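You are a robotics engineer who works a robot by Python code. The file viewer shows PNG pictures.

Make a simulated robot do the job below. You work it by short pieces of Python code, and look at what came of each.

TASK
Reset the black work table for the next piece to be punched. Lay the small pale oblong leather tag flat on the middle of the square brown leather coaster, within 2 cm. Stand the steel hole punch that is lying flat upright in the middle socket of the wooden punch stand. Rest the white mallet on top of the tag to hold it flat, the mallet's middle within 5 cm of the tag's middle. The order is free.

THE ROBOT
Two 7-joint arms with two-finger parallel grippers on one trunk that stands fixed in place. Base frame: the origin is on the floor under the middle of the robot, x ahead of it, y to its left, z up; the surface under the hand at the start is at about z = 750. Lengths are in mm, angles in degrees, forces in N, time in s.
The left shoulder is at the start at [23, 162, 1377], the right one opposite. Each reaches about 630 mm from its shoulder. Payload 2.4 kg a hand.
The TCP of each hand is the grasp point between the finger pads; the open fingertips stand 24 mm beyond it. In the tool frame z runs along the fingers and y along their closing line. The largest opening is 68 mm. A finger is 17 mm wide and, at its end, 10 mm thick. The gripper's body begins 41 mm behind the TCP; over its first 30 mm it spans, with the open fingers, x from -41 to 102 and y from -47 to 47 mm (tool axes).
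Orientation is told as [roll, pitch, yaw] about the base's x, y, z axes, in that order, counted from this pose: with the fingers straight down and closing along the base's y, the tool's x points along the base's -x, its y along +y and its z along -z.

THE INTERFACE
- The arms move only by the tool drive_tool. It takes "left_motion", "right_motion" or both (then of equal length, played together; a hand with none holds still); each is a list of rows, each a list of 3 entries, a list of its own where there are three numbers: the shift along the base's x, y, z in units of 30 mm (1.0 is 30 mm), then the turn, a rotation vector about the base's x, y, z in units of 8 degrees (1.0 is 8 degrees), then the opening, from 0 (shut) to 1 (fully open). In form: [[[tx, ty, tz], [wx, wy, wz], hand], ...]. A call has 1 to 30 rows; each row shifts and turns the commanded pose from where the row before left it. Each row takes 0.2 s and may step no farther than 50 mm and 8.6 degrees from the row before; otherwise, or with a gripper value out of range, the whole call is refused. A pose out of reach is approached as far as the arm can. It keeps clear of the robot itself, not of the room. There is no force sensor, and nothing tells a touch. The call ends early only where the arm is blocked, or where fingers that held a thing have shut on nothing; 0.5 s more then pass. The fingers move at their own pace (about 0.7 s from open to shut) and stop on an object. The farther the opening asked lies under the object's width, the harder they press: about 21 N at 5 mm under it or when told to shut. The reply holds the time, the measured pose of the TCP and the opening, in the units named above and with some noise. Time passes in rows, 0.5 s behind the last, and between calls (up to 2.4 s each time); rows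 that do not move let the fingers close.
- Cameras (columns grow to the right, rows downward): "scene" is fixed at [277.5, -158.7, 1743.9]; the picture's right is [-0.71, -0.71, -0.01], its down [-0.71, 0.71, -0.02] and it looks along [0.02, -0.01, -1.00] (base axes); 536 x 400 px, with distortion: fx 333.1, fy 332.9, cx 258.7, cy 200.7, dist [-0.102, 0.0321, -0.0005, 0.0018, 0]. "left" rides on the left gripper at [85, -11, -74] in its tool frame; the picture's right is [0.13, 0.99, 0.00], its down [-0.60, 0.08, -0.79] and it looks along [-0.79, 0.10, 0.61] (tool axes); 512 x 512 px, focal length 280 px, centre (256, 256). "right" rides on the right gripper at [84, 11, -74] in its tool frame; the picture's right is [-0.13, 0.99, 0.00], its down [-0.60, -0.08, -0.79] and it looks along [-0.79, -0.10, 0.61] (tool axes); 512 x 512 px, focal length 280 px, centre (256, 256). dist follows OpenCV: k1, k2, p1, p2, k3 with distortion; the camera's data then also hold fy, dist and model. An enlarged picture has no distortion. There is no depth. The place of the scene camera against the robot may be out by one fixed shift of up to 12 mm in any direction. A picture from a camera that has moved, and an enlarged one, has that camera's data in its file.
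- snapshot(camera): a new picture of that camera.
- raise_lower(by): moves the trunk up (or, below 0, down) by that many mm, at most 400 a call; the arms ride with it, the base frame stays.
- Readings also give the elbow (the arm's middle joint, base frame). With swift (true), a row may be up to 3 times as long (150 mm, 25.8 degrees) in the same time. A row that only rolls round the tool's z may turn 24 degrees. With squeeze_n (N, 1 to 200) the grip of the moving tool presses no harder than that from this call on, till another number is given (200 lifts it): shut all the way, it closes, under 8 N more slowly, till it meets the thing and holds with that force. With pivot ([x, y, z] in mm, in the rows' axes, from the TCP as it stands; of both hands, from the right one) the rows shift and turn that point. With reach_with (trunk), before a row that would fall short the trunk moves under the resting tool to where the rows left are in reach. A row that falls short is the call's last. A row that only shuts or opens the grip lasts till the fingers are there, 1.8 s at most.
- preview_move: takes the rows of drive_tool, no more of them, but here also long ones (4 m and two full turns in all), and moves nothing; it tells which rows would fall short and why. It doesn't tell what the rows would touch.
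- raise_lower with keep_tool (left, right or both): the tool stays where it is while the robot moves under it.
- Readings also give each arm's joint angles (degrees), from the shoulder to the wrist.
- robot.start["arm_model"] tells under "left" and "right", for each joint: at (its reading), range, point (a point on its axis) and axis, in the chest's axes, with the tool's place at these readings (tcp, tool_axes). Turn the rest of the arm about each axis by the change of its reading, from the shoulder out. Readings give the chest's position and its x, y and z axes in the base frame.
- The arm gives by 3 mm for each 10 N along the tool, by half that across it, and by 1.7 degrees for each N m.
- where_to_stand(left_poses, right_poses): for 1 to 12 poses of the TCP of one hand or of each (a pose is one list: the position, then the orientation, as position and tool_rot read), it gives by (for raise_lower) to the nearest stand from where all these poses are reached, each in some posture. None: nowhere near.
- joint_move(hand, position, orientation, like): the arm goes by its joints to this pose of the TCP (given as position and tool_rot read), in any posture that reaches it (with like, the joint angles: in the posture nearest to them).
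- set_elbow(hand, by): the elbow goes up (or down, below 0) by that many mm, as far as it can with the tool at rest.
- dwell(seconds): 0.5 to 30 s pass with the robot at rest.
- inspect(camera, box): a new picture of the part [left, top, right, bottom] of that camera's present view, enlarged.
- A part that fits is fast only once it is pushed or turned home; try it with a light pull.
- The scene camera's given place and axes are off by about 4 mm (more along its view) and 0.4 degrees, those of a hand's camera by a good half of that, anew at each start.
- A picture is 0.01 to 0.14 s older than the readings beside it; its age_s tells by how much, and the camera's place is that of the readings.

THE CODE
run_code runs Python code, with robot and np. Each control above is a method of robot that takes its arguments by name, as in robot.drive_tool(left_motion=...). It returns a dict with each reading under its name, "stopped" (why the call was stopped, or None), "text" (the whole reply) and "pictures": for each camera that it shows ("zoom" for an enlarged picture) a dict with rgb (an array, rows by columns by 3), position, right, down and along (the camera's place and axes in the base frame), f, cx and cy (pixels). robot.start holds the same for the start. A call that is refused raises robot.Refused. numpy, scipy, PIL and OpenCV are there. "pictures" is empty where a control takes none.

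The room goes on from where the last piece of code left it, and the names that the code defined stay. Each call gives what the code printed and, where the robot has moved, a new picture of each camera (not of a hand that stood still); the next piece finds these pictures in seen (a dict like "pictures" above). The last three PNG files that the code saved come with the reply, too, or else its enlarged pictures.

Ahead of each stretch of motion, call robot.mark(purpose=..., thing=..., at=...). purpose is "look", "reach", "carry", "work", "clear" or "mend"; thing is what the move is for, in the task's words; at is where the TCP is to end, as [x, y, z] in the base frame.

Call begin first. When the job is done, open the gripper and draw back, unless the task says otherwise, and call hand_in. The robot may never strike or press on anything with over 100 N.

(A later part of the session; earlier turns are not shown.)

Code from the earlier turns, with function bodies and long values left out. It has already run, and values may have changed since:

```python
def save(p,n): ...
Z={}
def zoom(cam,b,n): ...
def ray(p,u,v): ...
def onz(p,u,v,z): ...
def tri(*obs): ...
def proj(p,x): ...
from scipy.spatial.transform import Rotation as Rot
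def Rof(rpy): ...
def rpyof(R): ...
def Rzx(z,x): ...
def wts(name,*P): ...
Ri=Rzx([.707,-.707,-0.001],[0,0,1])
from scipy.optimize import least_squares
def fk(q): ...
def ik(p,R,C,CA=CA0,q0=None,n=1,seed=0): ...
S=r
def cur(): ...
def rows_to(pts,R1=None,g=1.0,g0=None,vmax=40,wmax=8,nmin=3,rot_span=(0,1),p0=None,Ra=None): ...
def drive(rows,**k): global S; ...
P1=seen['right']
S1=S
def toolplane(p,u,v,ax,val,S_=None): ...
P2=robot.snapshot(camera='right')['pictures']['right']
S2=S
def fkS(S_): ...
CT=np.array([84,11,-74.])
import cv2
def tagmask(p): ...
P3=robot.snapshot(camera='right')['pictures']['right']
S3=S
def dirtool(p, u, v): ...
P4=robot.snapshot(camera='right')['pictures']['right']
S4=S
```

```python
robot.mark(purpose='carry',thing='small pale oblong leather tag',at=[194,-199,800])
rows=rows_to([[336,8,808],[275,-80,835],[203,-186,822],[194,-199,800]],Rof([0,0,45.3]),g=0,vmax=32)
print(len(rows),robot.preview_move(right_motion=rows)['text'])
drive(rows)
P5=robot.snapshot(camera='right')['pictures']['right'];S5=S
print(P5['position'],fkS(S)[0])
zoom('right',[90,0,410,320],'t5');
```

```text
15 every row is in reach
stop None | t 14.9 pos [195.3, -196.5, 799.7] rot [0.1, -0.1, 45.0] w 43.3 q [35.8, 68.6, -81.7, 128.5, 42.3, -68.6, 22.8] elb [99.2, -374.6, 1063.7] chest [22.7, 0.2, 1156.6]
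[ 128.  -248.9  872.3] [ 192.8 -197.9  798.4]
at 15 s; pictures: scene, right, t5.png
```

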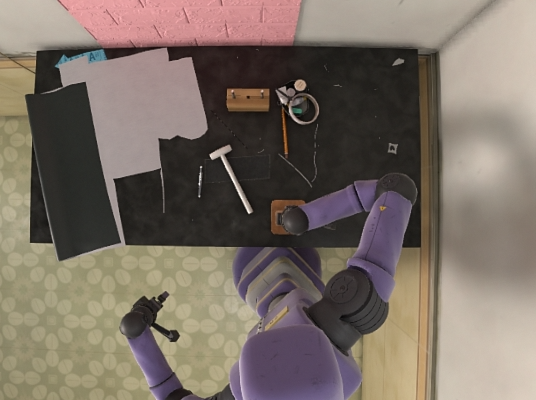

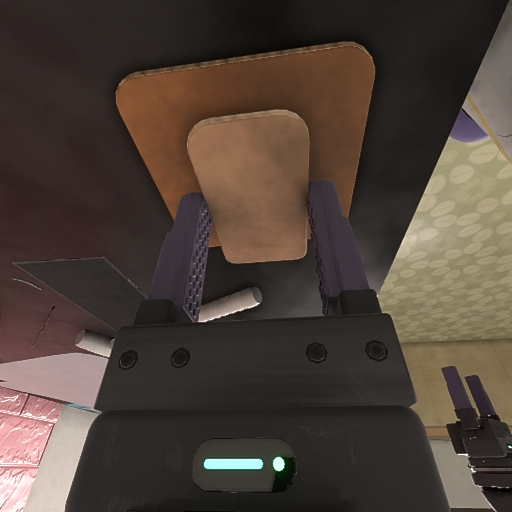

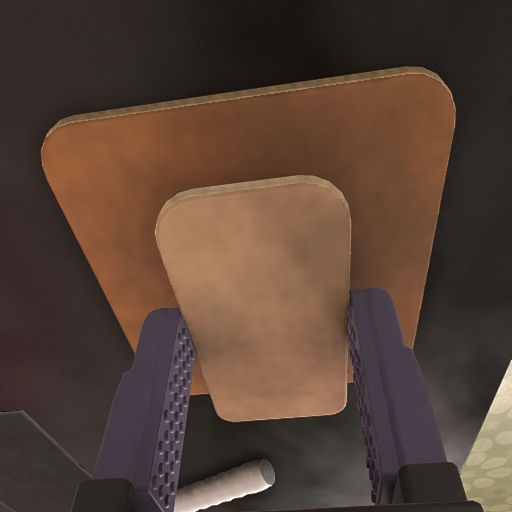

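```python
U=np.array([.7071,.7071,0]);V=np.array([-.7071,.7071,0])
def uv(p): return np.array([p@U,p@V])
p=Z['t5']
for z in (756.5,757.5,759):
    near=onz(p,240,99,z)@U;far=onz(p,199,394,z)@U;far2=onz(p,350,383,z)@U;l=onz(p,95,273,z)@V;rr=onz(p,434,240,z)@V
    print(z,near,far,far2,l,rr,'size',far-near,rr-l,'centre',(near+far)/2,(l+rr)/2)
zt=P5['position'][2]-(849.6-757.3)
near=onz(p,250,188,zt)@U;far=onz(p,282,418.5,zt)@U;l=onz(p,170,284,zt)@V;rr=onz(p,350,260,zt)@V
print('tag size',far-near,rr-l,'centre',(near+far)/2,(l+rr)/2)
for z in (752,753,754): print(z,uv(onz(p,239,90.5,z)),uv(onz(p,240,99,757.5)))
```

```text
756.5 -48.9589361471006 51.23165233093572 52.33212707582395 -328.90604608783946 -228.44772765785896 size 100.19058847803632 100.4583184299805 centre 1.1363580919175575 -278.6768868728492
757.5 -49.27438911646935 50.050995661411235 51.14196717016052 -328.36718549986153 -228.77638277307608 size 99.32538477788059 99.59080272678545 centre 0.3883032724709423 -278.5717841364688
759 -49.74756857052244 48.28001065712451 49.356727311665416 -327.5588946178947 -229.2693654459017 size 98.02757922764695 98.28952917199297 centre -0.7337789566989663 -278.4141300318982
tag size 80.90634647411758 44.18910974526443 centre -0.03395233145922205 -277.07107070632213
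752 [ -49.2 -277.5] [ -49.3 -277. ]
753 [ -49.5 -277.4] [ -49.3 -277. ]
754 [ -49.8 -277.3] [ -49.3 -277. ]
at 15 s; pictures: none, as the robot has not moved
```

```python
d=0.9*U-1.5*V+np.array([0,0,-18.5])
robot.mark(purpose='carry',thing='small pale oblong leather tag',at=[196.5,-198,779])
drive([[(d*k/30).tolist(),[0,0,0],0] for k in (.35,.35,.2,.1)])
print(robot.snapshot(camera='right')['pictures']['right']['position'])
robot.mark(purpose='clear',thing='small pale oblong leather tag',at=[196.5,-198,779])
drive([[[0,0,0],[0,0,0],0.82]])
P6=robot.snapshot(camera='right')['pictures']['right'];print(P6['position'])
# correct the scene camera from points measured with the hand camera
CP=[('st',178.5,114,[387.8,10.3,751]),('st',259,210.5,[338,13.3,754]),('c',232.5,313,[421.4,-51.7,753.7]),('sc',255.7,204.2,[197.6,-196.4,754])]
def corr(p,x):
    q=dict(p);Rr=Rot.from_rotvec(np.radians(x[3:])).as_matrix();q['position']=p['position']+x[:3]
    for k in('right','down','along'):q[k]=Rr@p[k]
    return q
def fitscene():
    f=lambda x:np.r_[np.concatenate([(onz(corr(Z[n],x),u,v,w[2])-w)[:2] for n,u,v,w in CP])/1.0,x[:3]/[8,8,10],x[3:]/0.4]
    s=least_squares(f,np.zeros(6));print(s.x,s.fun);return s.x
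XS=fitscene()
p=corr(Z['sm'],XS)
he=onz(p,337,369.5,759);hc=onz(p,189,71.5,763);h1=onz(p,140,95.5,763);h2=onz(p,238,47.5,763);top=onz(p,181,55,763)
print(he,hc,h1,h2,top,'len',np.linalg.norm(top-he),'head len',np.linalg.norm(h1-h2),'dir',np.degrees(np.arctan2(*(hc-he)[1::-1])))
print('hand cam', onz(Z['rm'],307,52,762),onz(Z['rm'],139,443,766),tri((Z['rm'],307,52),(Z['t5'],267,472)))
print('dia', np.linalg.norm(onz(p,181,55,763)-onz(p,196,86,763)),np.linalg.norm(onz(p,197,111,763)-onz(p,214,103,763)),np.linalg.norm(onz(p,238,195,763)-onz(p,258,185,763)),np.linalg.norm(onz(p,311,345,763)-onz(p,333,334,763)))
```

```text
stop None | t 16.1 pos [198.7, -198.3, 778.7] rot [0.1, -0.1, 45.0] w 43.3 q [34.4, 66.1, -82.3, 123.8, 40.8, -66.1, 22.0] elb [100.8, -369.2, 1053.2] chest [22.7, 0.2, 1156.6]
[ 131.3 -248.8  855. ]
stop None | t 16.8 pos [198.2, -197.4, 779.1] rot [0.2, -0.1, 45.0] w 55.2 q [34.4, 65.8, -82.3, 123.6, 40.8, -66.2, 22.0] elb [102.7, -369.1, 1051.3] chest [22.7, 0.2, 1156.6]
[ 130.2 -249.3  854.8]
[ -3.3   0.6 -15.4   0.    0.2   0.3] [ 0.1 -0.4  0.6  0.1  0.1  0.6 -0.8 -0.3 -0.4  0.1 -1.5  0.   0.4  0.7]
[ 282.8 -127.   759. ] [ 470.6 -189.1  763. ] [ 480.9 -158.4  763. ] [ 460.2 -219.9  763. ] [ 480.9 -192.6  763. ] len 208.72895673534498 head len 64.85284564810178 dir -18.308460651944525
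hand cam [ 282.5 -126.3  762. ] [ 469.8 -188.2  766. ] (array([ 283.8, -126.9,  760.8]), [1.3, 1.3])
dia 20.553181984603654 11.160442333716635 13.266876892783467 14.562885025946944
at 17 s; pictures: scene, right
```

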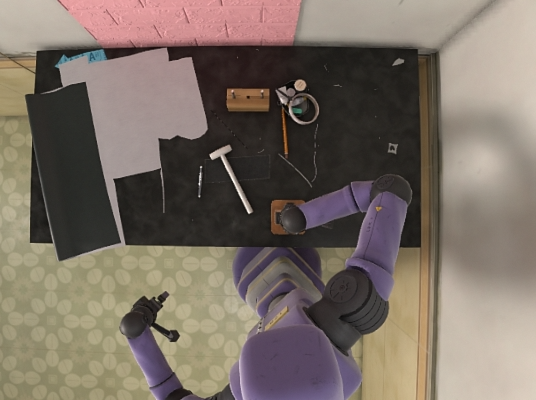

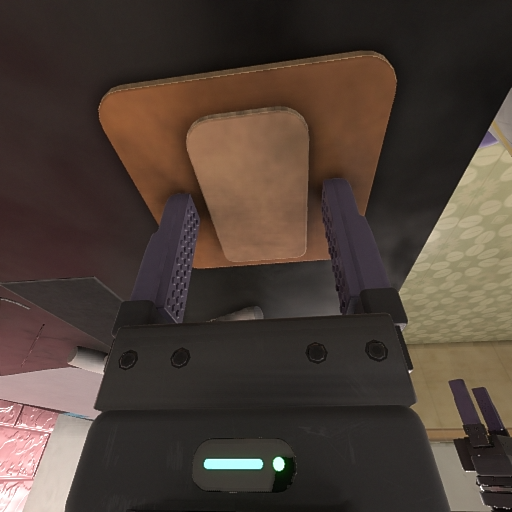

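```python
md=(hc-he);md[2]=0;md/=np.linalg.norm(md);G=he+142*md
robot.mark(purpose='reach',thing='white mallet',at=[G[0],G[1],805])
a,B=cur()
r1=[[[0,0,12/30],[0,0,0],0.82]]
rows=r1+rows_to([[215,-196,818],[310,-184,835],[G[0]-14,G[1]-1,822],[G[0],G[1],805]],Rof([0,0,-18.3]),g=0.5,g0=0.82,vmax=36,p0=a+[0,0,12])
print(len(rows),robot.preview_move(right_motion=rows+[[[0,0,-1],[0,0,0],.5]])['text'])
drive(rows)
P7=robot.snapshot(camera='right')['pictures']['right'];S7=S
print(P7['position'],fkS(S)[0],G)
```

```text
12 every row is in reach
stop None | t 19.8 pos [416.2, -173.3, 807.8] rot [-0.3, 0.5, -18.2] w 35.4 q [56.8, 30.6, -66.5, 65.4, 60.0, -79.3, 49.3] elb [218.2, -263.2, 1030.0] chest [24.6, -0.6, 1156.3]
[ 338.9 -134.5  883.1] [ 414.  -173.5  809. ] [ 417.7 -171.6  759. ]
at 20 s; pictures: scene, right
```

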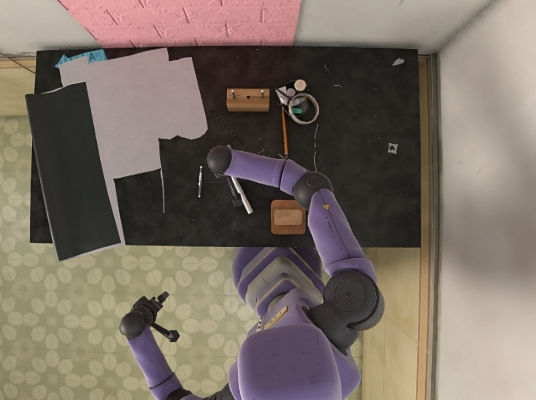

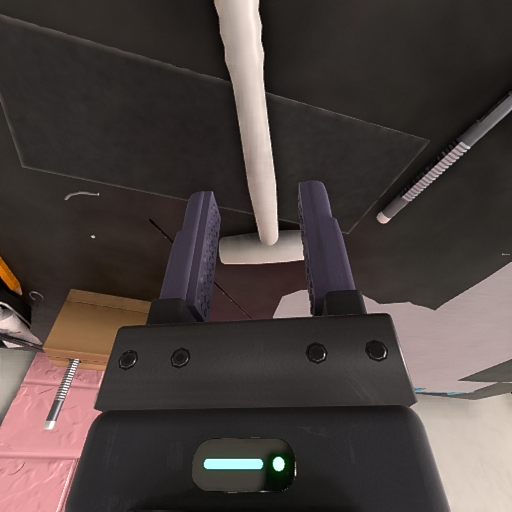

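```python
p=P7
a1=onz(p,237,3,762);a2=onz(p,269,238,764)
print(a1,a2,np.degrees(np.arctan2(*(a2-a1)[1::-1])))
tc=P7['position']-cur()[1]@CT;nn=np.array([-md[1],md[0],0]);print('tcp from cam',tc,'lat',(a1-tc)@nn,(a2-tc)@nn,(G-tc)@nn,(G-tc)@md)
zoom('scene',[255,190,325,242],'sc2')
zoom('right',[340,80,512,252],'p7');zoom('right',[20,280,180,440],'s7');
```

```text
[ 355.2 -150.1  762. ] [ 463.1 -185.9  764. ] -18.360268329437705
tcp from cam [ 414.5 -171.4  808.4] lat 1.5495420847594752 1.446734936018121 0.746856525105174 3.054004682456239
at 20 s; pictures: sc2.png, p7.png, s7.png
```

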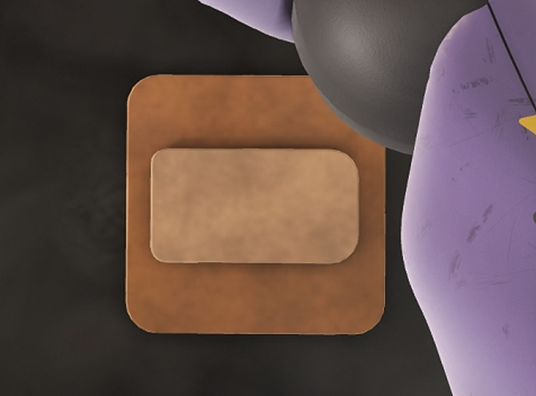

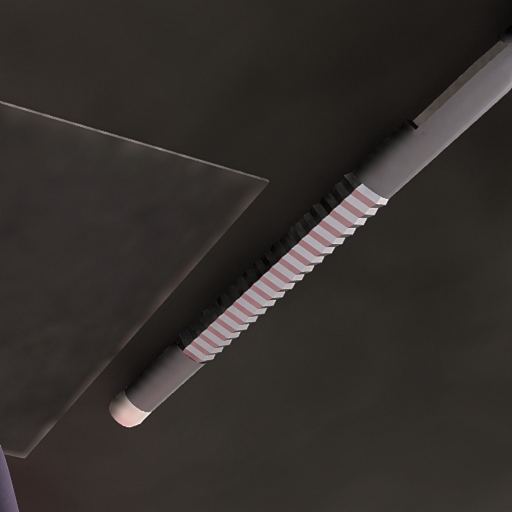

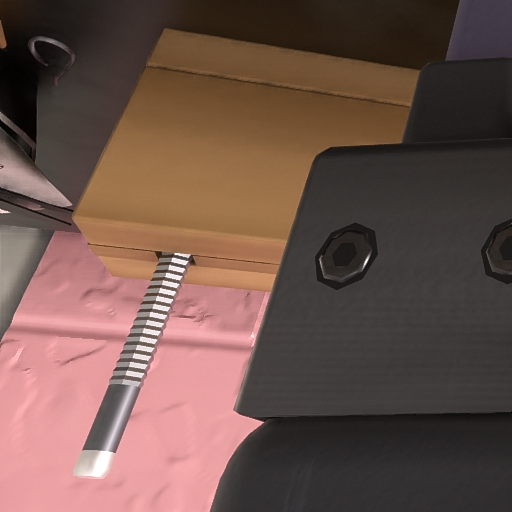

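```python
robot.mark(purpose='reach',thing='white mallet',at=[417.7,-171,777])
rows=rows_to([[G[0]+.2,G[1]+.6,777.5]],Rof([0,0,-18.3]),g=0.5,vmax=12,p0=np.array([415,-172,808.3]))
drive(rows)
P8=robot.snapshot(camera='right')['pictures']['right'];S8=S
def tcp(p=None):
    p=p or robot.snapshot(camera='right')['pictures']['right']
    return p['position']-cur()[1]@CT
print(tcp(P8),fkS(S)[0])
```

```text
stop None | t 21.3 pos [419.6, -169.0, 775.3] rot [-0.1, -0.2, -18.2] w 35.4 q [55.0, 25.7, -67.0, 55.4, 58.3, -73.1, 45.4] elb [220.2, -245.5, 1018.0] chest [24.5, -0.5, 1156.3]
[ 419.2 -168.1  776.9] [ 417.7 -170.7  777.3]
at 21 s; pictures: scene, right
```

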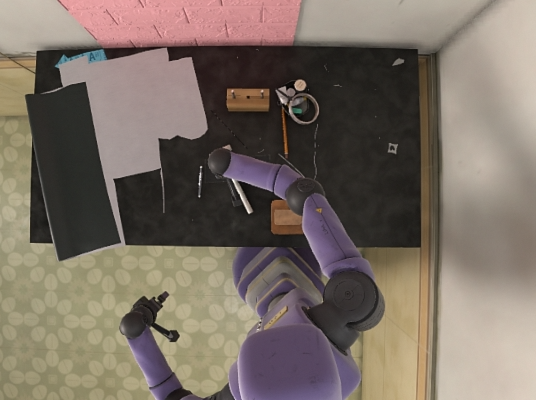

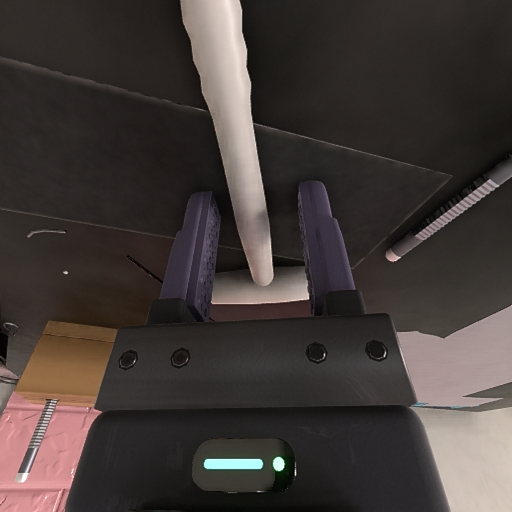

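```python
Z['p8']=robot.inspect(camera='right',box=[352,130,512,290])['pictures']['zoom']
Z['s8']=robot.inspect(camera='right',box=[0,310,180,490])['pictures']['zoom']
robot.mark(purpose='reach',thing='white mallet',at=[418.5,-170.5,777])
drive([[(-1.5*nn/30).tolist(),[0,0,0],0.35],[[0,0,0],[0,0,0],0]],squeeze_n=200)
g0=tcp();print(g0)
assert 6<S['right_width']<16
robot.mark(purpose='carry',thing='white mallet',at=[206.3,-187.7,798])
rows=[[[0,0,6/30],[0,0,0],0],[[0,0,12/30],[0,0,0],0]]+rows_to([[403,-172,815],[310,-180,828],[220,-187,815],[206.3,-187.7,798]],Rof([0,1.8,45.3]),g=0,vmax=28,wmax=6.5,p0=g0+[0,0,18])
print(len(rows),robot.preview_move(right_motion=rows)['text'])
drive(rows)
P9=robot.snapshot(camera='right')['pictures']['right'];S9=S;print(tcp(P9),fkS(S)[0])
zoom('scene',[235,175,355,265],'sc3');
```

```text
stop None | t 22.5 pos [419.1, -171.4, 775.6] rot [0.0, -0.5, -18.0] w 11.9 q [54.7, 26.4, -66.9, 56.4, 58.1, -73.0, 45.6] elb [220.4, -247.1, 1018.3] chest [24.7, -0.5, 1156.3]
[ 417.3 -170.   776.1]
16 every row is in reach
stop None | t 26.2 pos [206.6, -189.8, 797.2] rot [0.3, 2.0, 45.0] w 11.9 q [38.3, 64.5, -81.1, 125.9, 45.6, -72.9, 21.9] elb [111.5, -368.5, 1053.9] chest [22.0, -0.3, 1156.5]
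[ 204.7 -189.2  798.9] [ 203.5 -190.2  798.6]
at 26 s; pictures: scene, right, sc3.png
```

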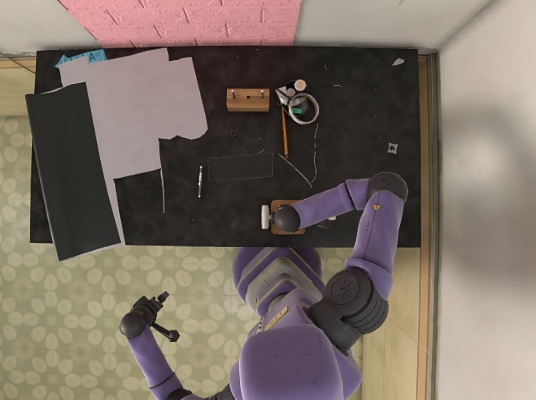

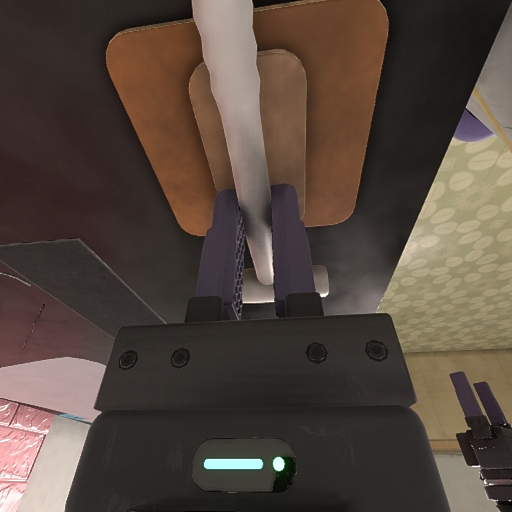

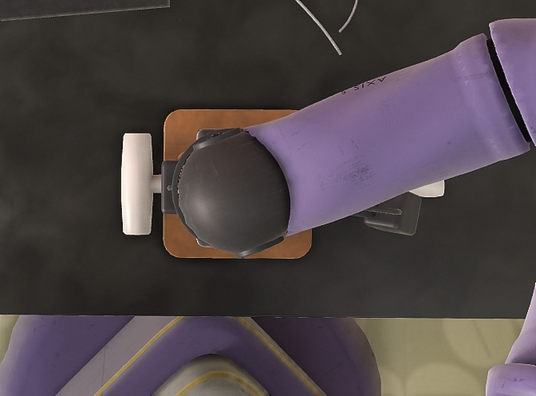

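```python
robot.mark(purpose='carry',thing='white mallet',at=[206,-188,783.2])
d=np.array([1.0,1.4,-15.4])
drive([[(d*k/30).tolist(),[0,0,0],0] for k in (.35,.35,.2,.1)])
print(tcp(),fkS(S)[0])
robot.mark(purpose='clear',thing='white mallet',at=[206,-188,783.2])
drive([[[0,0,0],[0,0,0],0.45]])
print(tcp())
zoom('scene',[175,150,235,210],'c2');zoom('scene',[183,138,291,218],'sm2');
```

```text
stop None | t 27.1 pos [208.8, -187.9, 783.6] rot [0.3, 2.0, 45.0] w 11.9 q [39.5, 62.5, -84.7, 122.5, 44.2, -70.4, 22.6] elb [119.5, -363.0, 1049.8] chest [22.7, 0.9, 1155.0]
[ 207.4 -187.6  785.1] [ 204.7 -187.1  782.5]
stop None | t 27.9 pos [209.3, -187.5, 783.6] rot [-0.3, 1.9, 45.1] w 30.6 q [39.5, 62.3, -84.7, 122.7, 43.6, -70.8, 23.1] elb [115.4, -364.6, 1045.6] chest [22.8, 0.9, 1155.0]
[ 207.5 -186.4  784.2]
at 28 s; pictures: scene, right, c2.png, sm2.png
```

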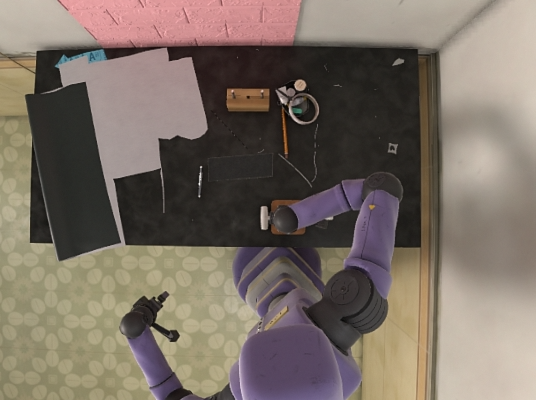

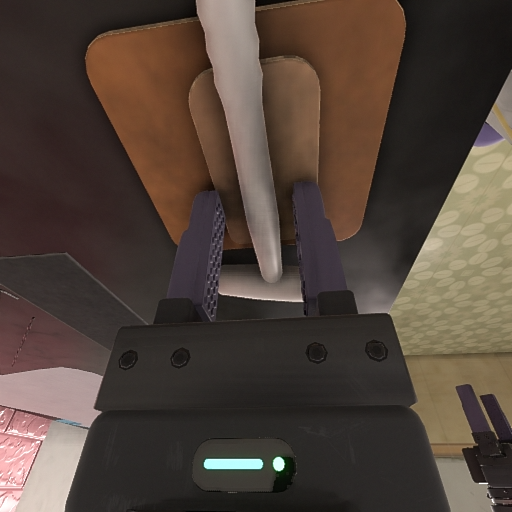

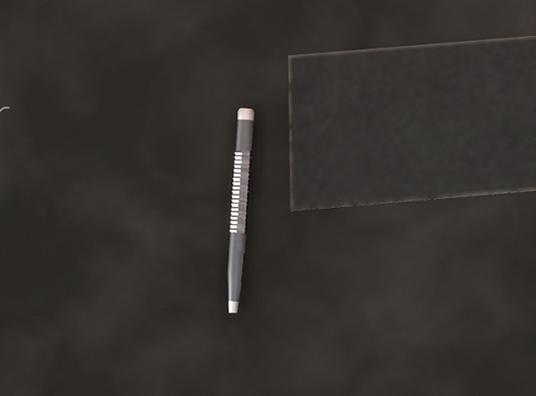

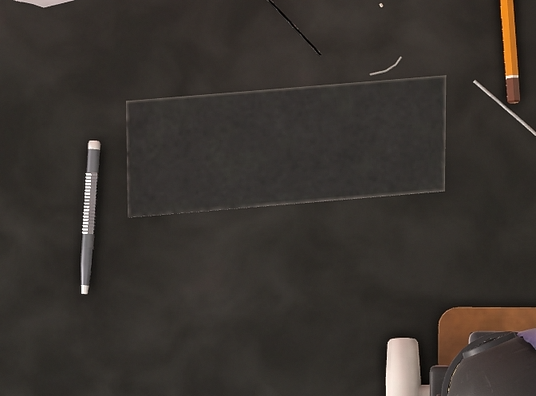

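```python
print('head',tri((Z['p7'],124,415),(corr(Z['c2'],XS),246,109)))
pc=corr(Z['c2'],XS)
ph=onz(pc,246,108,754);pt=onz(pc,232.5,313,754);print(ph,pt,np.linalg.norm(ph-pt))
print('hand',onz(Z['p7'],122,417,757),onz(Z['p7'],367,188,757),onz(Z['p2'],324,243,757))
pd=(pt-ph)/np.linalg.norm(pt-ph);yawp=np.degrees(np.arctan2(pd[1],pd[0]));GP=ph+30*pd;print(yawp,GP)
pb=corr(Z['b'],XS)
def hz(p):
    q=dict(p);q['position']=p['position']-[0,0,3];return q
print('socket',tri((pb,254.5,177.5),(hz(Z['rs']),192,273)))
print('L top',tri((pb,135.5,129),(hz(Z['rs']),283,445)))
print('R top',tri((pb,362,130),(hz(Z['rs']),52,366)),tri((pb,362,130),(hz(Z['s7']),90,474)))
print('FR top corner',tri((pb,415,243),(hz(Z['s7']),73,218)))
robot.mark(purpose='clear',thing='white mallet',at=[208,-187,815])
a=tcp()
r1=[[[0,0,10/30],[0,0,0],0.45],[[0,0,22/30],[0,0,0],0.45]]
r2=rows_to([[235,-180,862],[340,-143,920],[GP[0],GP[1],940]],Rof([0,0,yawp]),g=0.3,g0=0.45,vmax=40,p0=a+[0,0,32])
print(len(r1+r2),robot.preview_move(right_motion=r1+r2)['text'])
for dz in(-110,-130,-160):
    for p_,R_ in ((GP+[0,0,21],Rof([0,0,yawp])),(np.array([510,-338,821]),Ri),(np.array([510,-338,885]),Ri)):
        o=ik(p_,R_,np.array([24,0,1156+dz]),np.array(S['chest axes']).T,q0=[65,25,-75,60,30,-80,-90])[0];print(dz,round(o[0],1),o[1],o[2][3])
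```

```text
head (array([ 481.4, -119.3,  759.6]), [0.6, 0.6])
[ 483. -120.  754.] [421.5 -51.1 754. ] 92.37855735821067
hand [ 484.8 -118.8  757. ] [447.4 -77.2 757. ] [420.8 -52.1 757. ]
131.71883828131948 [463.  -97.6 754. ]
socket (array([ 519.9, -352.2,  804.2]), [0.1, 0.1])
L top (array([ 548.3, -324.3,  853.8]), [0.2, 0.2])
R top (array([ 491.9, -380.1,  854.3]), [0.0, 0.0]) (array([ 491.8, -380.3,  854. ]), [0.3, 0.3])
FR top corner (array([ 460.8, -377. ,  804.1]), [0.1, 0.1])
17 every row is in reach
-110 0.0 [  68.8   12.   -59.7   49.2   55.5  -90.5 -101.6] [ 261.1 -189.9  953.8]
-110 0.0 [  68.1   37.1 -102.3   61.9  -15.9  -77.   -54.6] [ 222.5 -286.   948.5]
-110 0.0 [ 75.   45.5 -98.2  77.7 -13.4 -81.  -65.5] [ 214.6 -314.5  979.6]
-130 0.0 [  70.5   13.2  -59.2   52.4   56.5  -93.8 -100.1] [ 263.1 -195.   940.6]
-130 0.0 [  74.5   39.3 -108.9   67.7  -10.9  -79.5  -54.5] [ 226.1 -294.5  948.6]
-130 0.0 [ 71.9  47.6 -88.6  81.2 -15.9 -80.8 -72.5] [ 207.4 -320.9  956.3]
-160 0.0 [ 73.3  14.4 -58.2  55.8  58.1 -98.4 -98.5] [ 266.4 -199.8  922.2]
-160 0.0 [  75.9   43.6 -103.2   74.9  -12.1  -80.8  -61.3] [ 219.2 -308.7  928.8]
-160 0.0 [ 76.2  49.8 -88.5  85.4 -12.8 -82.  -76.5] [ 206.  -327.9  940.9]
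at 28 s; pictures: scene
```

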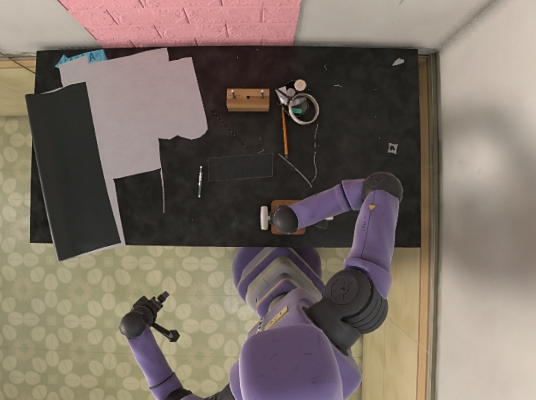

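```python
r2=rows_to([[235,-180,860],[340,-143,905],[GP[0],GP[1],920]],Rof([0,0,yawp]),g=0.3,g0=0.45,vmax=40,p0=a+[0,0,32])
robot.mark(purpose='reach',thing='steel hole punch',at=[GP[0],GP[1],805])
drive(r1+r2)
assert S['stopped'] is None
S=robot.raise_lower(by=-115);print(S['text'])
P10=robot.snapshot(camera='right')['pictures']['right'];S10=S;print(tcp(P10),fkS(S)[0])
```

```text
stop None | t 32.3 pos [462.7, -100.9, 916.6] rot [0.5, 0.0, 131.6] w 19.9 q [78.8, 18.3, -77.0, 56.9, 73.2, -88.7, -94.4] elb [266.6, -213.6, 1096.5] chest [24.5, 0.6, 1156.8]
time_s: 34.3
left_position: [287.6, 261.8, 659.0]
left_tool_rot: [0.0, 0.0, 0.1]
left_width: 67.8
left_joint angles: [6.0, 43.8, -16.3, 103.0, 40.8, -86.2, 20.8]
left_elbow: [73.8, 326.0, 860.9]
right_position: [461.7, -99.9, 803.6]
right_tool_rot: [0.5, 0.0, 131.5]
right_width: 19.9
right_joint angles: [71.8, 18.4, -57.2, 66.4, 57.0, -99.9, -93.8]
right_elbow: [268.6, -216.6, 948.4]
trunk travel left (down, up): [-255.0, 595.0]
chest position: [40.4, 1.2, 1041.8]
chest axes: [[0.989, -0.0001, -0.1479], [0.0, 1.0, -0.0009], [0.1479, 0.0009, 0.989]]
[461.6 -99.4 806.1] [458.8 -99.2 804.5]
at 34 s; pictures: scene, right, left
```

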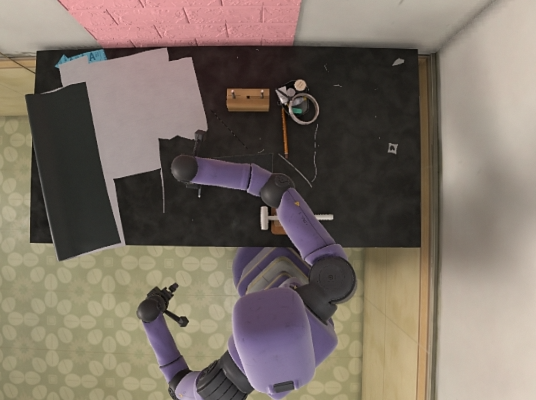

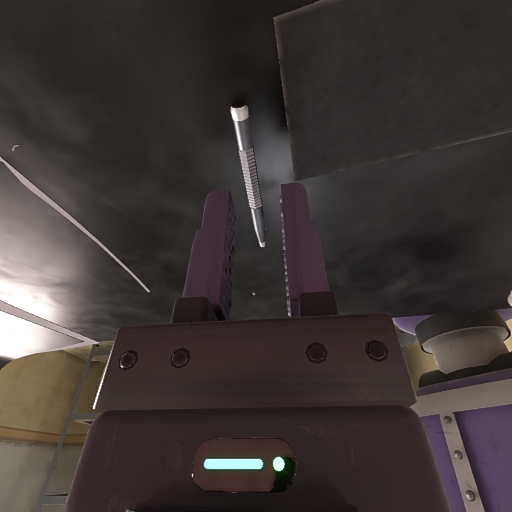

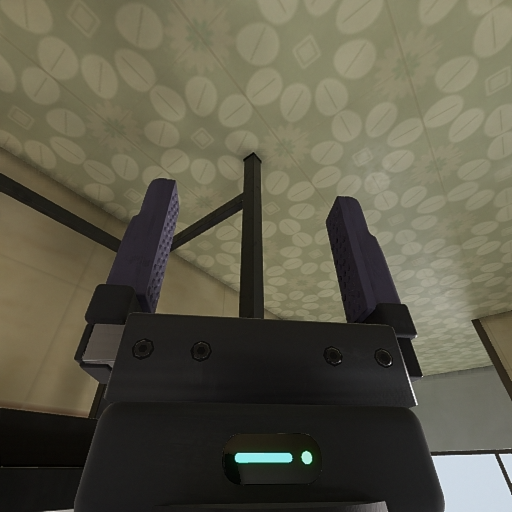

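```python
zoom('scene',[235,175,355,265],'sc4');p=zoom('right',[165,90,335,260],'p10')
```

```text
at 34 s; pictures: sc4.png, p10.png
```

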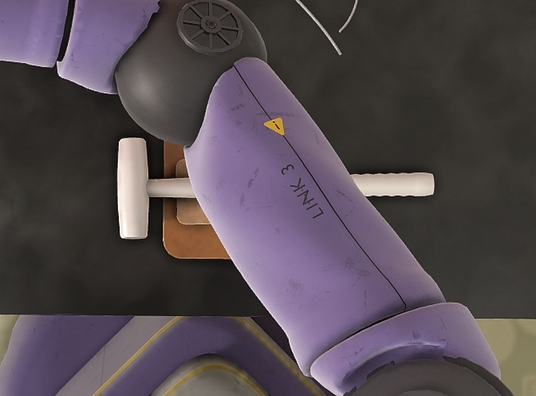

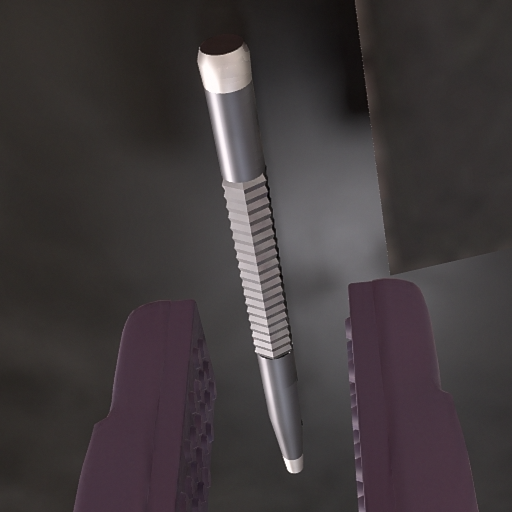

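```python
p=Z['p10']
a=dirtool(p,194,300);b=dirtool(p,349,283);print(a/a[2]*96,b/b[2]*96)
rng_=P10['position'][2]-757.2
H=dirtool(p,221,42);T=dirtool(p,295,470);K=dirtool(p,244,170)
H,T,K=[x/x[2]*rng_ for x in (H,T,K)];print(H,T,K,np.degrees(np.arctan2((H-T)[1],(H-T)[0])))
Hw,Tw=onz(p,221,42,757.2),onz(p,295,470,757.2);print(Hw,Tw,np.linalg.norm(Hw-Tw),np.degrees(np.arctan2(*(Tw-Hw)[1::-1])))
al=np.array([-0.7861,-0.1043,0.6093]);al/=np.linalg.norm(al);ri=np.array([-0.1305,0.9914,0.0013]);ri-=al*(ri@al);ri/=np.linalg.norm(ri);dn=np.cross(al,ri)
MC=np.column_stack([ri,dn,al])
def posecam(p):
    Rw=np.column_stack([p['right'],p['down'],p['along']])@MC.T
    Rw=Rot.from_matrix(Rw).as_matrix();return p['position']-Rw@CT,Rw
a,B=posecam(P10);print(a,rpyof(B))
for q,s_ in ((P1,S1),(P2,S2),(P3,S3),(P4,S4),(P5,S5),(P7,S7),(P8,S8),(P9,S9),(P10,S10)):
    print(posecam(q)[0],posecam(q)[0]-s_['right_position'],posecam(q)[0]-fkS(s_)[0],rpyof(posecam(q)[1])-s_['right_tool_rot'])
print('sheet edge dist',(onz(p,390,274,755.5)-Hw)@B[:,1],(onz(p,370,120,755.5)-Hw)@B[:,1])
```

```text
[-75.9 -21.7  96. ] [-75.8   0.5  96. ]
[-53.3 -14.7 123. ] [-148.1  -14.8  123. ] [-73.  -14.6 123. ] 0.10090168018484112
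[ 484.2 -120.4  757.2] [421.4 -49.4 757.2] 94.81968820042209 131.46870776979782
[461.4 -99.5 806.1] [  0.6  -0.  131.6]
[341.6  16.4 835.6] [-1.   1.3  1. ] [1.2 1.1 1.2] [0. 0. 0.]
[337.7  14.4 794.8] [-0.2 -0.5  0.4] [1.2 0.3 0.6] [ 0.1 -0.1 -0.1]
[338.3  13.9 778.8] [-0.1  0.6  1.8] [0.6 0.7 0.5] [ 0.   0.  -0.1]
[338.8  14.  775.7] [-1.2  2.7  1.8] [1.1 1.6 1. ] [ 0.  -0.1  0.1]
[ 195.4 -197.   798.6] [ 0.1 -0.5 -1.1] [2.6 0.9 0.2] [-0.1 -0.1 -0. ]
[ 414.7 -171.3  808.6] [-1.5  2.   0.8] [ 0.6  2.1 -0.5] [ 0.  -0.1  0. ]
[ 419.2 -167.9  776.9] [-0.4  1.1  1.6] [ 1.5  2.7 -0.4] [-0.   0.   0.1]
[ 204.7 -188.8  799. ] [-1.9  1.   1.8] [1.1 1.4 0.4] [ 0.1 -0.1  0.1]
[461.4 -99.5 806.1] [-0.3  0.4  2.5] [ 2.6 -0.3  1.6] [ 0.1 -0.   0.1]
sheet edge dist 22.69395603843751 20.306652379495034
at 34 s; pictures: none, as the robot has not moved
```

```python
def look():
    p=robot.snapshot(camera='right')['pictures']['right'];a,B=posecam(p)
    e=(a+np.array(S['right_position'])+[-.7,.9,1.2]+fkS(S)[0]+[1.4,1.2,.5])/3
    print('cam tcp',a,rpyof(B),'mean',e);return p,e,B
_,a,B=look()
robot.mark(purpose='reach',thing='steel hole punch',at=[464.2,-96.7,775])
drive(rows_to([[464,-97,790],[464.2,-96.7,776.0]],Rof([0,0,131.5]),g=0.3,vmax=10,p0=a,Ra=B))
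P11,a,B=look();S11=S
zoom('right',[165,120,335,290],'p11');
```

```text
cam tcp [461.4 -99.5 806.1] [  0.6  -0.  131.6] mean [460.9 -98.8 805.3]
stop None | t 35.4 pos [466.3, -97.0, 774.0] rot [-0.3, -0.1, 131.6] w 19.7 q [69.6, 16.7, -58.2, 61.3, 55.2, -94.3, -96.3] elb [268.5, -209.9, 940.5] chest [40.2, 1.5, 1041.9]
cam tcp [465.4 -98.8 775.1] [ -0.2  -0.1 131.6] mean [465.2 -97.  775.6]
at 35 s; pictures: scene, right, p11.png
```

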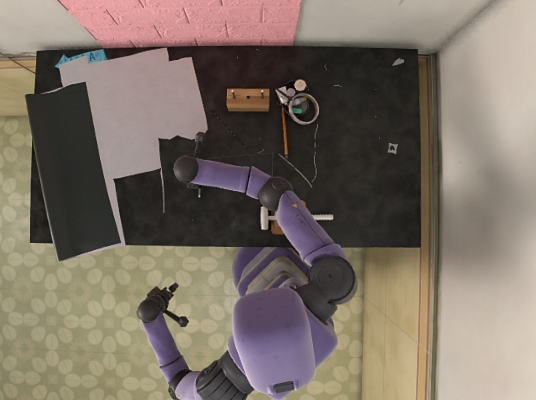

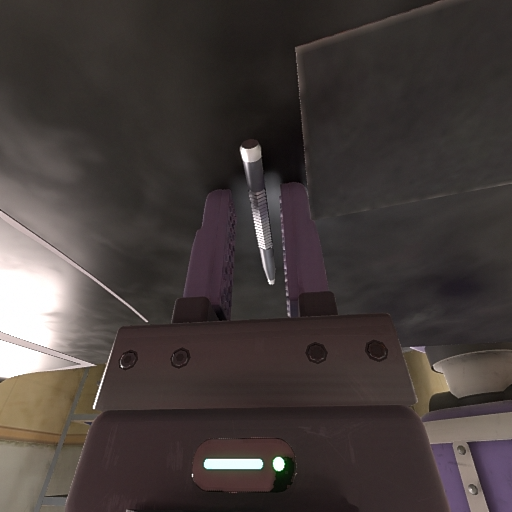

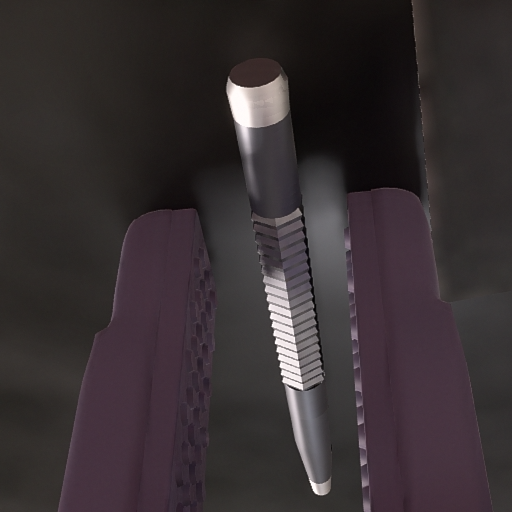

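```python
p=Z['p11'];H=dirtool(p,256,73);T=dirtool(p,321,492);H/=H[2];T/=T[2];print('range',94.8/np.linalg.norm(H-T),H*92.5,T*92.5)
robot.mark(purpose='reach',thing='steel hole punch',at=[465,-97,775])
drive([[[0,0,0],[0,0,0],0]])
P12,a,B=look();S12=S
zoom('right',[165,120,335,290],'p12');
```

```text
range 93.29396396058765 [-54.2  -9.4  92.5] [-148.2   -9.9   92.5]
stop None | t 36.2 pos [465.0, -97.3, 775.0] rot [0.0, -0.1, 131.4] w 6.7 q [69.7, 16.5, -58.3, 60.7, 55.2, -94.3, -96.5] elb [268.6, -210.0, 937.1] chest [40.0, 0.8, 1042.9]
cam tcp [465.  -99.5 775.1] [  0.1  -0.1 131.6] mean [464.7 -97.7 776. ]
at 36 s; pictures: scene, right, p12.png
```

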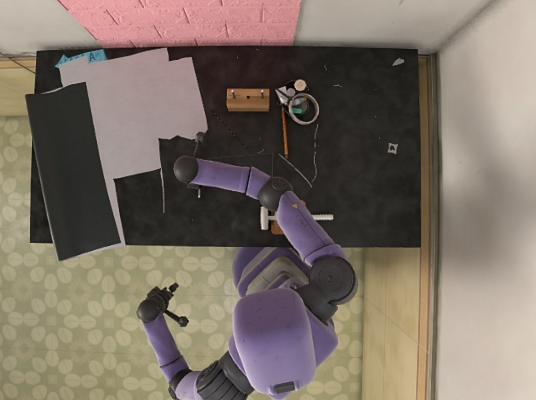

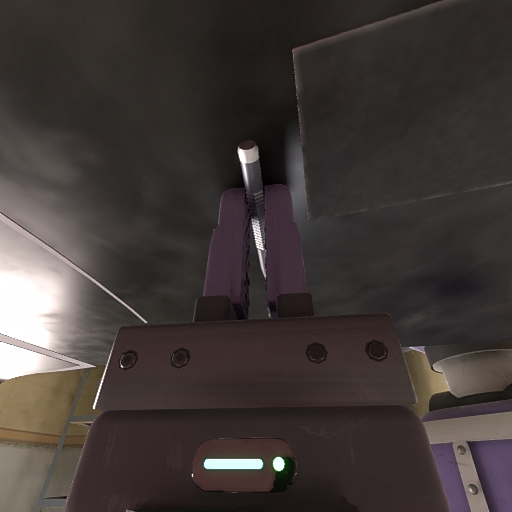

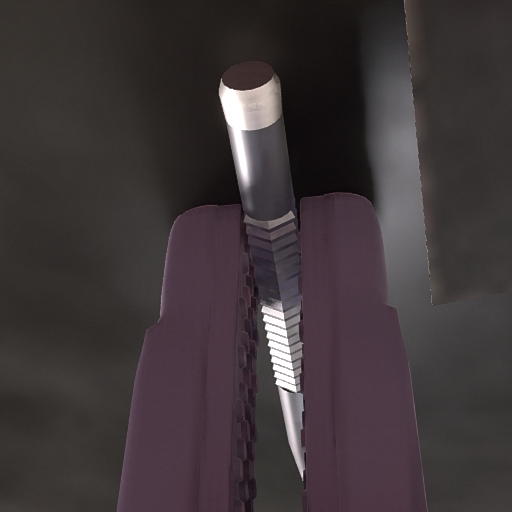

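```python
SK=np.array([520,-352.2,804.2]);A_=np.array([np.sin(np.radians(44.7)),-np.cos(np.radians(44.7)),0]);Ri=Rzx(A_,[0,0,1])
T1=SK-20*A_+[0,0,65+15]
robot.mark(purpose='carry',thing='steel hole punch',at=T1.tolist())
r1=[[[0,0,6/30],[0,0,0],0],[[0,0,14/30],[0,0,0],0]]
r2=rows_to([[466,-106,825],[470,-190,885],[485,-300,900],T1],Ri,g=0,vmax=30,wmax=7.5,p0=a+[0,0,20],Ra=B,rot_span=(0.03,0.93))
print(len(r1+r2));pv=robot.preview_move(right_motion=r1+r2)['text'];print(pv)
assert 'every row' in pv
drive(r1+r2)
P13,a,B=look();S13=S;print(np.round(B,4).tolist())
zoom('right',[165,120,335,290],'p13');zoom('right',[140,130,400,390],'s13');zoom('scene',[215,70,285,122],'b13');
```

```text
21
every row is in reach
stop None | t 41.4 pos [507.3, -338.1, 881.3] rot [114.0, 89.9, -111.2] w 6.7 q [71.1, 50.4, -87.4, 86.8, -19.1, -84.3, -70.8] elb [208.2, -330.5, 962.1] chest [39.9, -0.4, 1043.0]
cam tcp [ 505.8 -336.6  882.6] [ 104.3   89.6 -120.9] mean [ 505.8 -336.8  883.2]
[[0.0032, -0.7093, 0.7049], [0.0054, -0.7048, -0.7094], [1.0, 0.0061, 0.0016]]
at 41 s; pictures: scene, right, p13.png, s13.png, b13.png
```

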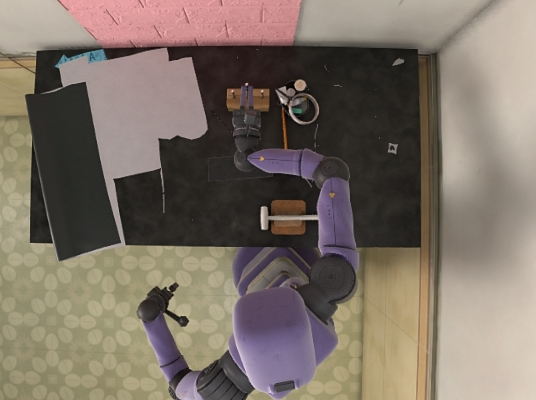

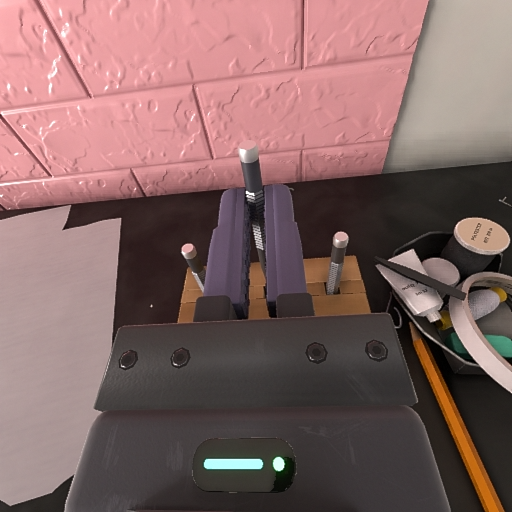

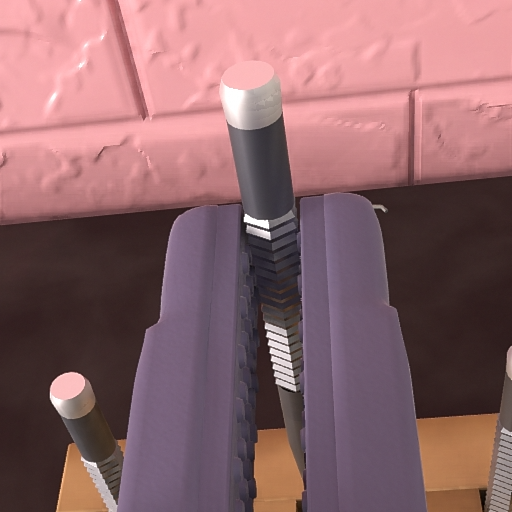

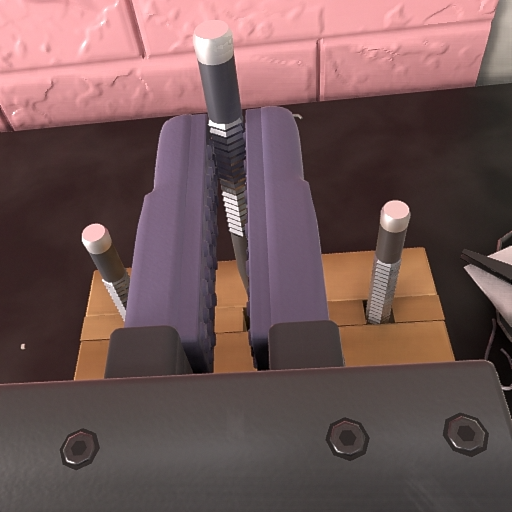

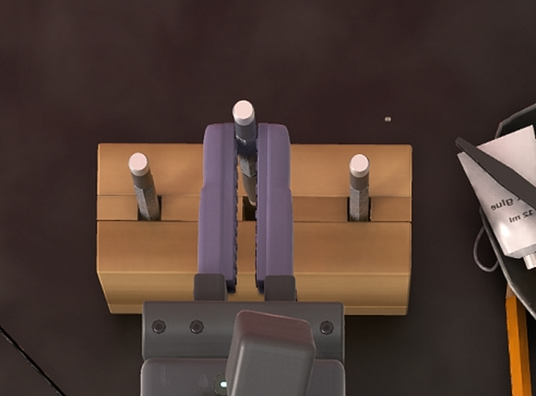

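```python
zoom('right',[275,245,375,345],'s13a');zoom('right',[175,240,275,340],'s13b');zoom('scene',[228,80,270,111],'b13a');
```

```text
at 41 s; pictures: s13a.png, s13b.png, b13a.png
```

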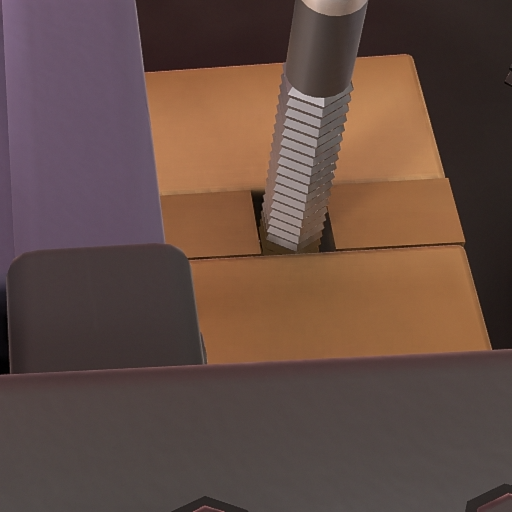

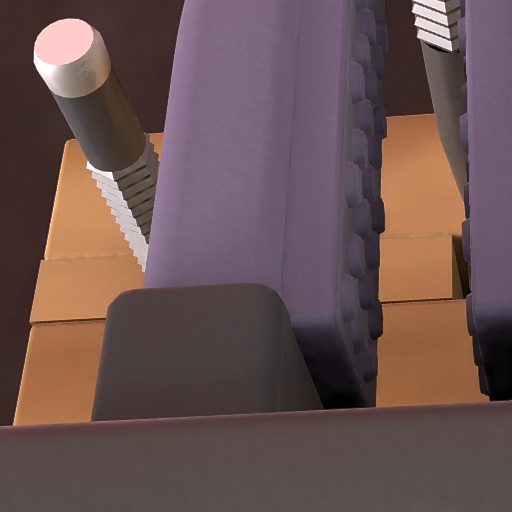

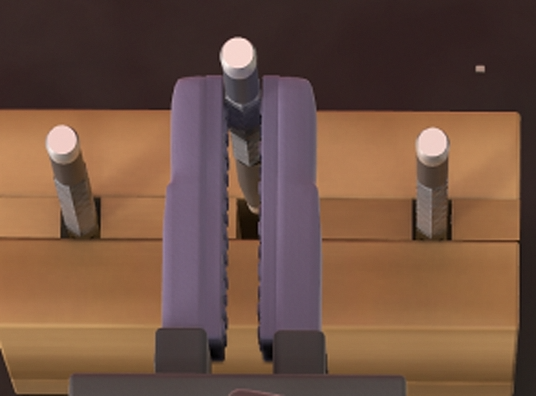

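```python
Y_=np.cross(A_,[0,0,1.])
def st(w): return np.array([(w-SK)@A_,(w-SK)@Y_,w[2]])
pa,pb_=Z['s13a'],Z['s13b'];ps=corr(Z['b13a'],XS)
print('scene: stand length',np.linalg.norm(onz(pb,93,189,804.2)-onz(pb,415,191,804.2)),'socket corners',[st(onz(pb,u,v,804.2)) for u,v in [(242.5,165),(266.5,165),(266.5,190),(243,190)]])
for z in (805,807,809):
    print(z,'len',np.linalg.norm(onz(pa,465,243,z)-onz(pb_,29,324,z)),'mid L edge',st(onz(pb_,451.5,235,z)),st(onz(pb_,452.5,299,z)),'R socket',[st(onz(pa,u,v,z)) for u,v in [(251.5,190),(260,254),(335,250)]])
p=Z['p13'];o,d=ray(p,248,76);Hh=o+d*93.3/(d@B[:,2]);print('head by hand cam',st(Hh),'tip',st(Hh-94.8*B[:,0]))
print('head tri',st(tri((hz(p),248,76),(ps,237.5,52))[0]),tri((hz(p),248,76),(ps,237.5,52))[1])
print('L tri',st(tri((hz(pb_),67,40),(ps,62.5,139))[0]),'R tri',st(tri((hz(Z['s13']),396,210),(ps,433,141.5))[0]))
for z in (909,911,913): print(z,'scene head',st(onz(ps,237.5,52,z)),'tip',st(onz(ps,256,207,z-93)))
```

```text
scene: stand length 119.36511025436133 socket corners [array([  4.5,  -4.5, 804.2]), array([  4.5,   4.4, 804.2]), array([ -4.8,   4.5, 804.2]), array([ -4.9,  -4.3, 804.2])]
805 len 121.01761462609889 mid L edge [  4.3  -6.  805. ] [ -5.2  -6.  805. ] R socket [array([  4.3,  34.5, 805. ]), array([ -5.1,  34.2, 805. ]), array([ -5.2,  43.4, 805. ])]
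807 len 119.51894447593048 mid L edge [  3.1  -5.8 807. ] [ -6.3  -5.8 807. ] R socket [array([  3. ,  34.2, 807. ]), array([ -6.2,  33.9, 807. ]), array([ -6.3,  42.9, 807. ])]
809 len 118.02027432576209 mid L edge [  1.8  -5.6 809. ] [ -7.5  -5.6 809. ] R socket [array([  1.8,  33.9, 809. ]), array([ -7.4,  33.6, 809. ]), array([ -7.4,  42.5, 809. ])]
head by hand cam [ -1.8  -0.6 911.6] tip [ -1.7  -0.  816.8]
head tri [ -1.3  -0.3 908.3] [0.3, 0.3]
L tri [  0.1 -40.5 852.9] R tri [  1.8  39.6 849.7]
909 scene head [ -1.5   0.  909. ] tip [ -1.3   0.2 816. ]
911 scene head [ -2.2   0.1 911. ] tip [ -2.    0.3 818. ]
913 scene head [ -3.    0.2 913. ] tip [ -2.6   0.4 820. ]
at 41 s; pictures: none, as the robot has not moved
```

```python
robot.mark(purpose='carry',thing='steel hole punch',at=[506,-337.5,865])
drive(rows_to([a+0.5*A_-0.3*Y_+[0,0,-6],a+0.5*A_-0.3*Y_+[0,0,-18]],Ri,g=0,vmax=6,p0=a,Ra=B,rot_span=(0,.5)))
P14,a,B=look();S14=S;print(np.round(B,4).tolist())
zoom('right',[165,120,335,290],'p14');zoom('right',[240,225,370,355],'s14');zoom('scene',[228,80,270,111],'b14');
```

```text
stop None | t 42.7 pos [509.0, -338.4, 863.5] rot [-98.1, 89.7, 36.8] w 6.7 q [69.1, 48.5, -87.8, 83.1, -20.5, -83.2, -67.8] elb [210.4, -325.0, 951.4] chest [39.9, -0.4, 1043.0]
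cam tcp [ 506.3 -338.2  865. ] [-76.4  89.8  58.4] mean [ 506.9 -337.5  865.5]
[[-0.0023, -0.7096, 0.7046], [-0.0037, -0.7046, -0.7096], [1.0, -0.0042, -0.001]]
at 43 s; pictures: scene, right, p14.png, s14.png, b14.png
```

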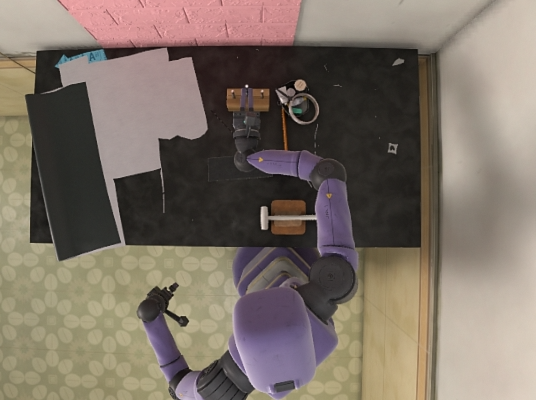

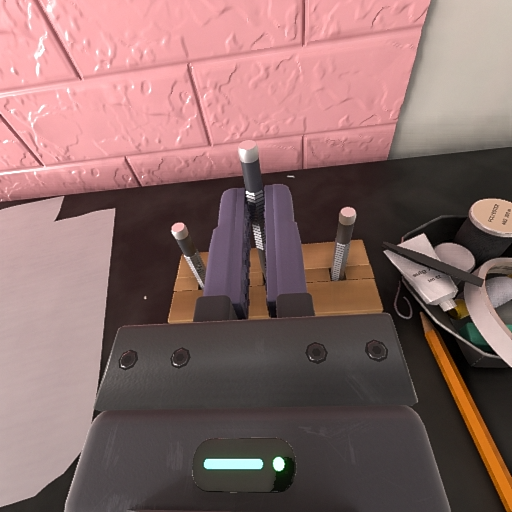

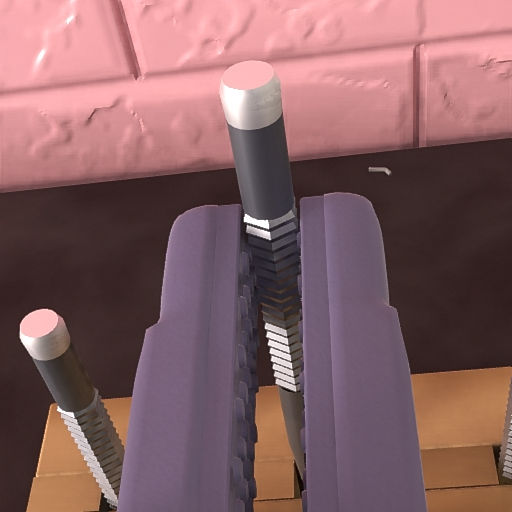

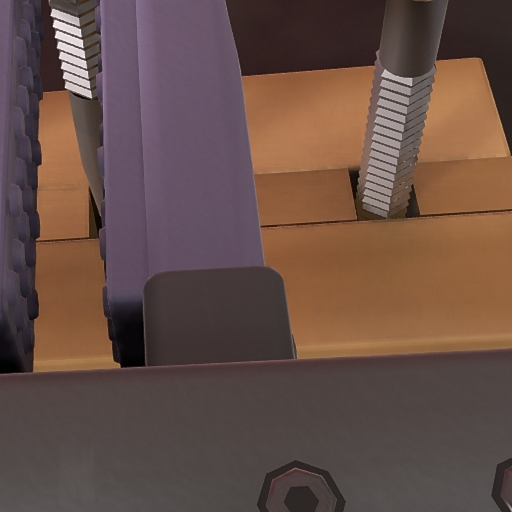

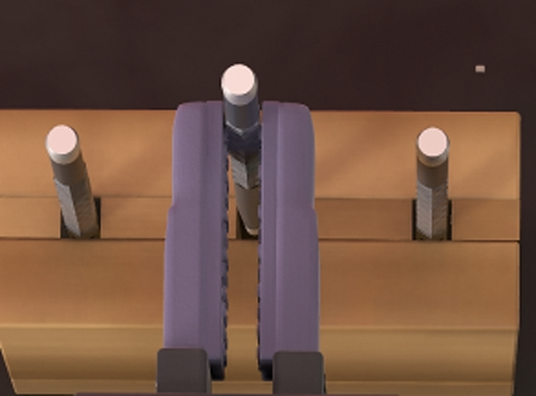

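```python
p=Z['s14'];ps=corr(Z['b14'],XS)
for z in (806,807,808):print(z,[st(onz(p,u,v,z)) for u,v in [(88.5,186),(89,238.5),(348.5,168.5),(357,220)]])
p=Z['p14'];o,d=ray(p,248,76);Hh=o+d*93.3/(d@B[:,2]);print('head by hand cam',st(Hh),'tip',st(Hh-94.8*B[:,0]))
print('head tri',st(tri((hz(p),248,76),(ps,238.5,79))[0]))
for z in (890,892): print(z,'scene head',st(onz(ps,238.5,79,z)),'band',st(onz(ps,252.5,224,z-88)))
```

```text
806 [array([  4.2,  -4.3, 806. ]), array([ -5.5,  -4.3, 806. ]), array([  3.8,  35.7, 806. ]), array([ -5.4,  35.6, 806. ])]
807 [array([  3.5,  -4.2, 807. ]), array([ -6.1,  -4.2, 807. ]), array([  3.2,  35.6, 807. ]), array([ -6.1,  35.4, 807. ])]
808 [array([  2.8,  -4.1, 808. ]), array([ -6.7,  -4.1, 808. ]), array([  2.5,  35.4, 808. ]), array([ -6.7,  35.2, 808. ])]
head by hand cam [ -0.2   0.5 894. ] tip [ -0.3   0.1 799.2]
head tri [ -0.2  -0.  891. ]
890 scene head [  0.1  -0.6 890. ] band [ -0.4  -1.1 802. ]
892 scene head [ -0.7  -0.5 892. ] band [ -1.1  -1.  804. ]
at 43 s; pictures: none, as the robot has not moved
```

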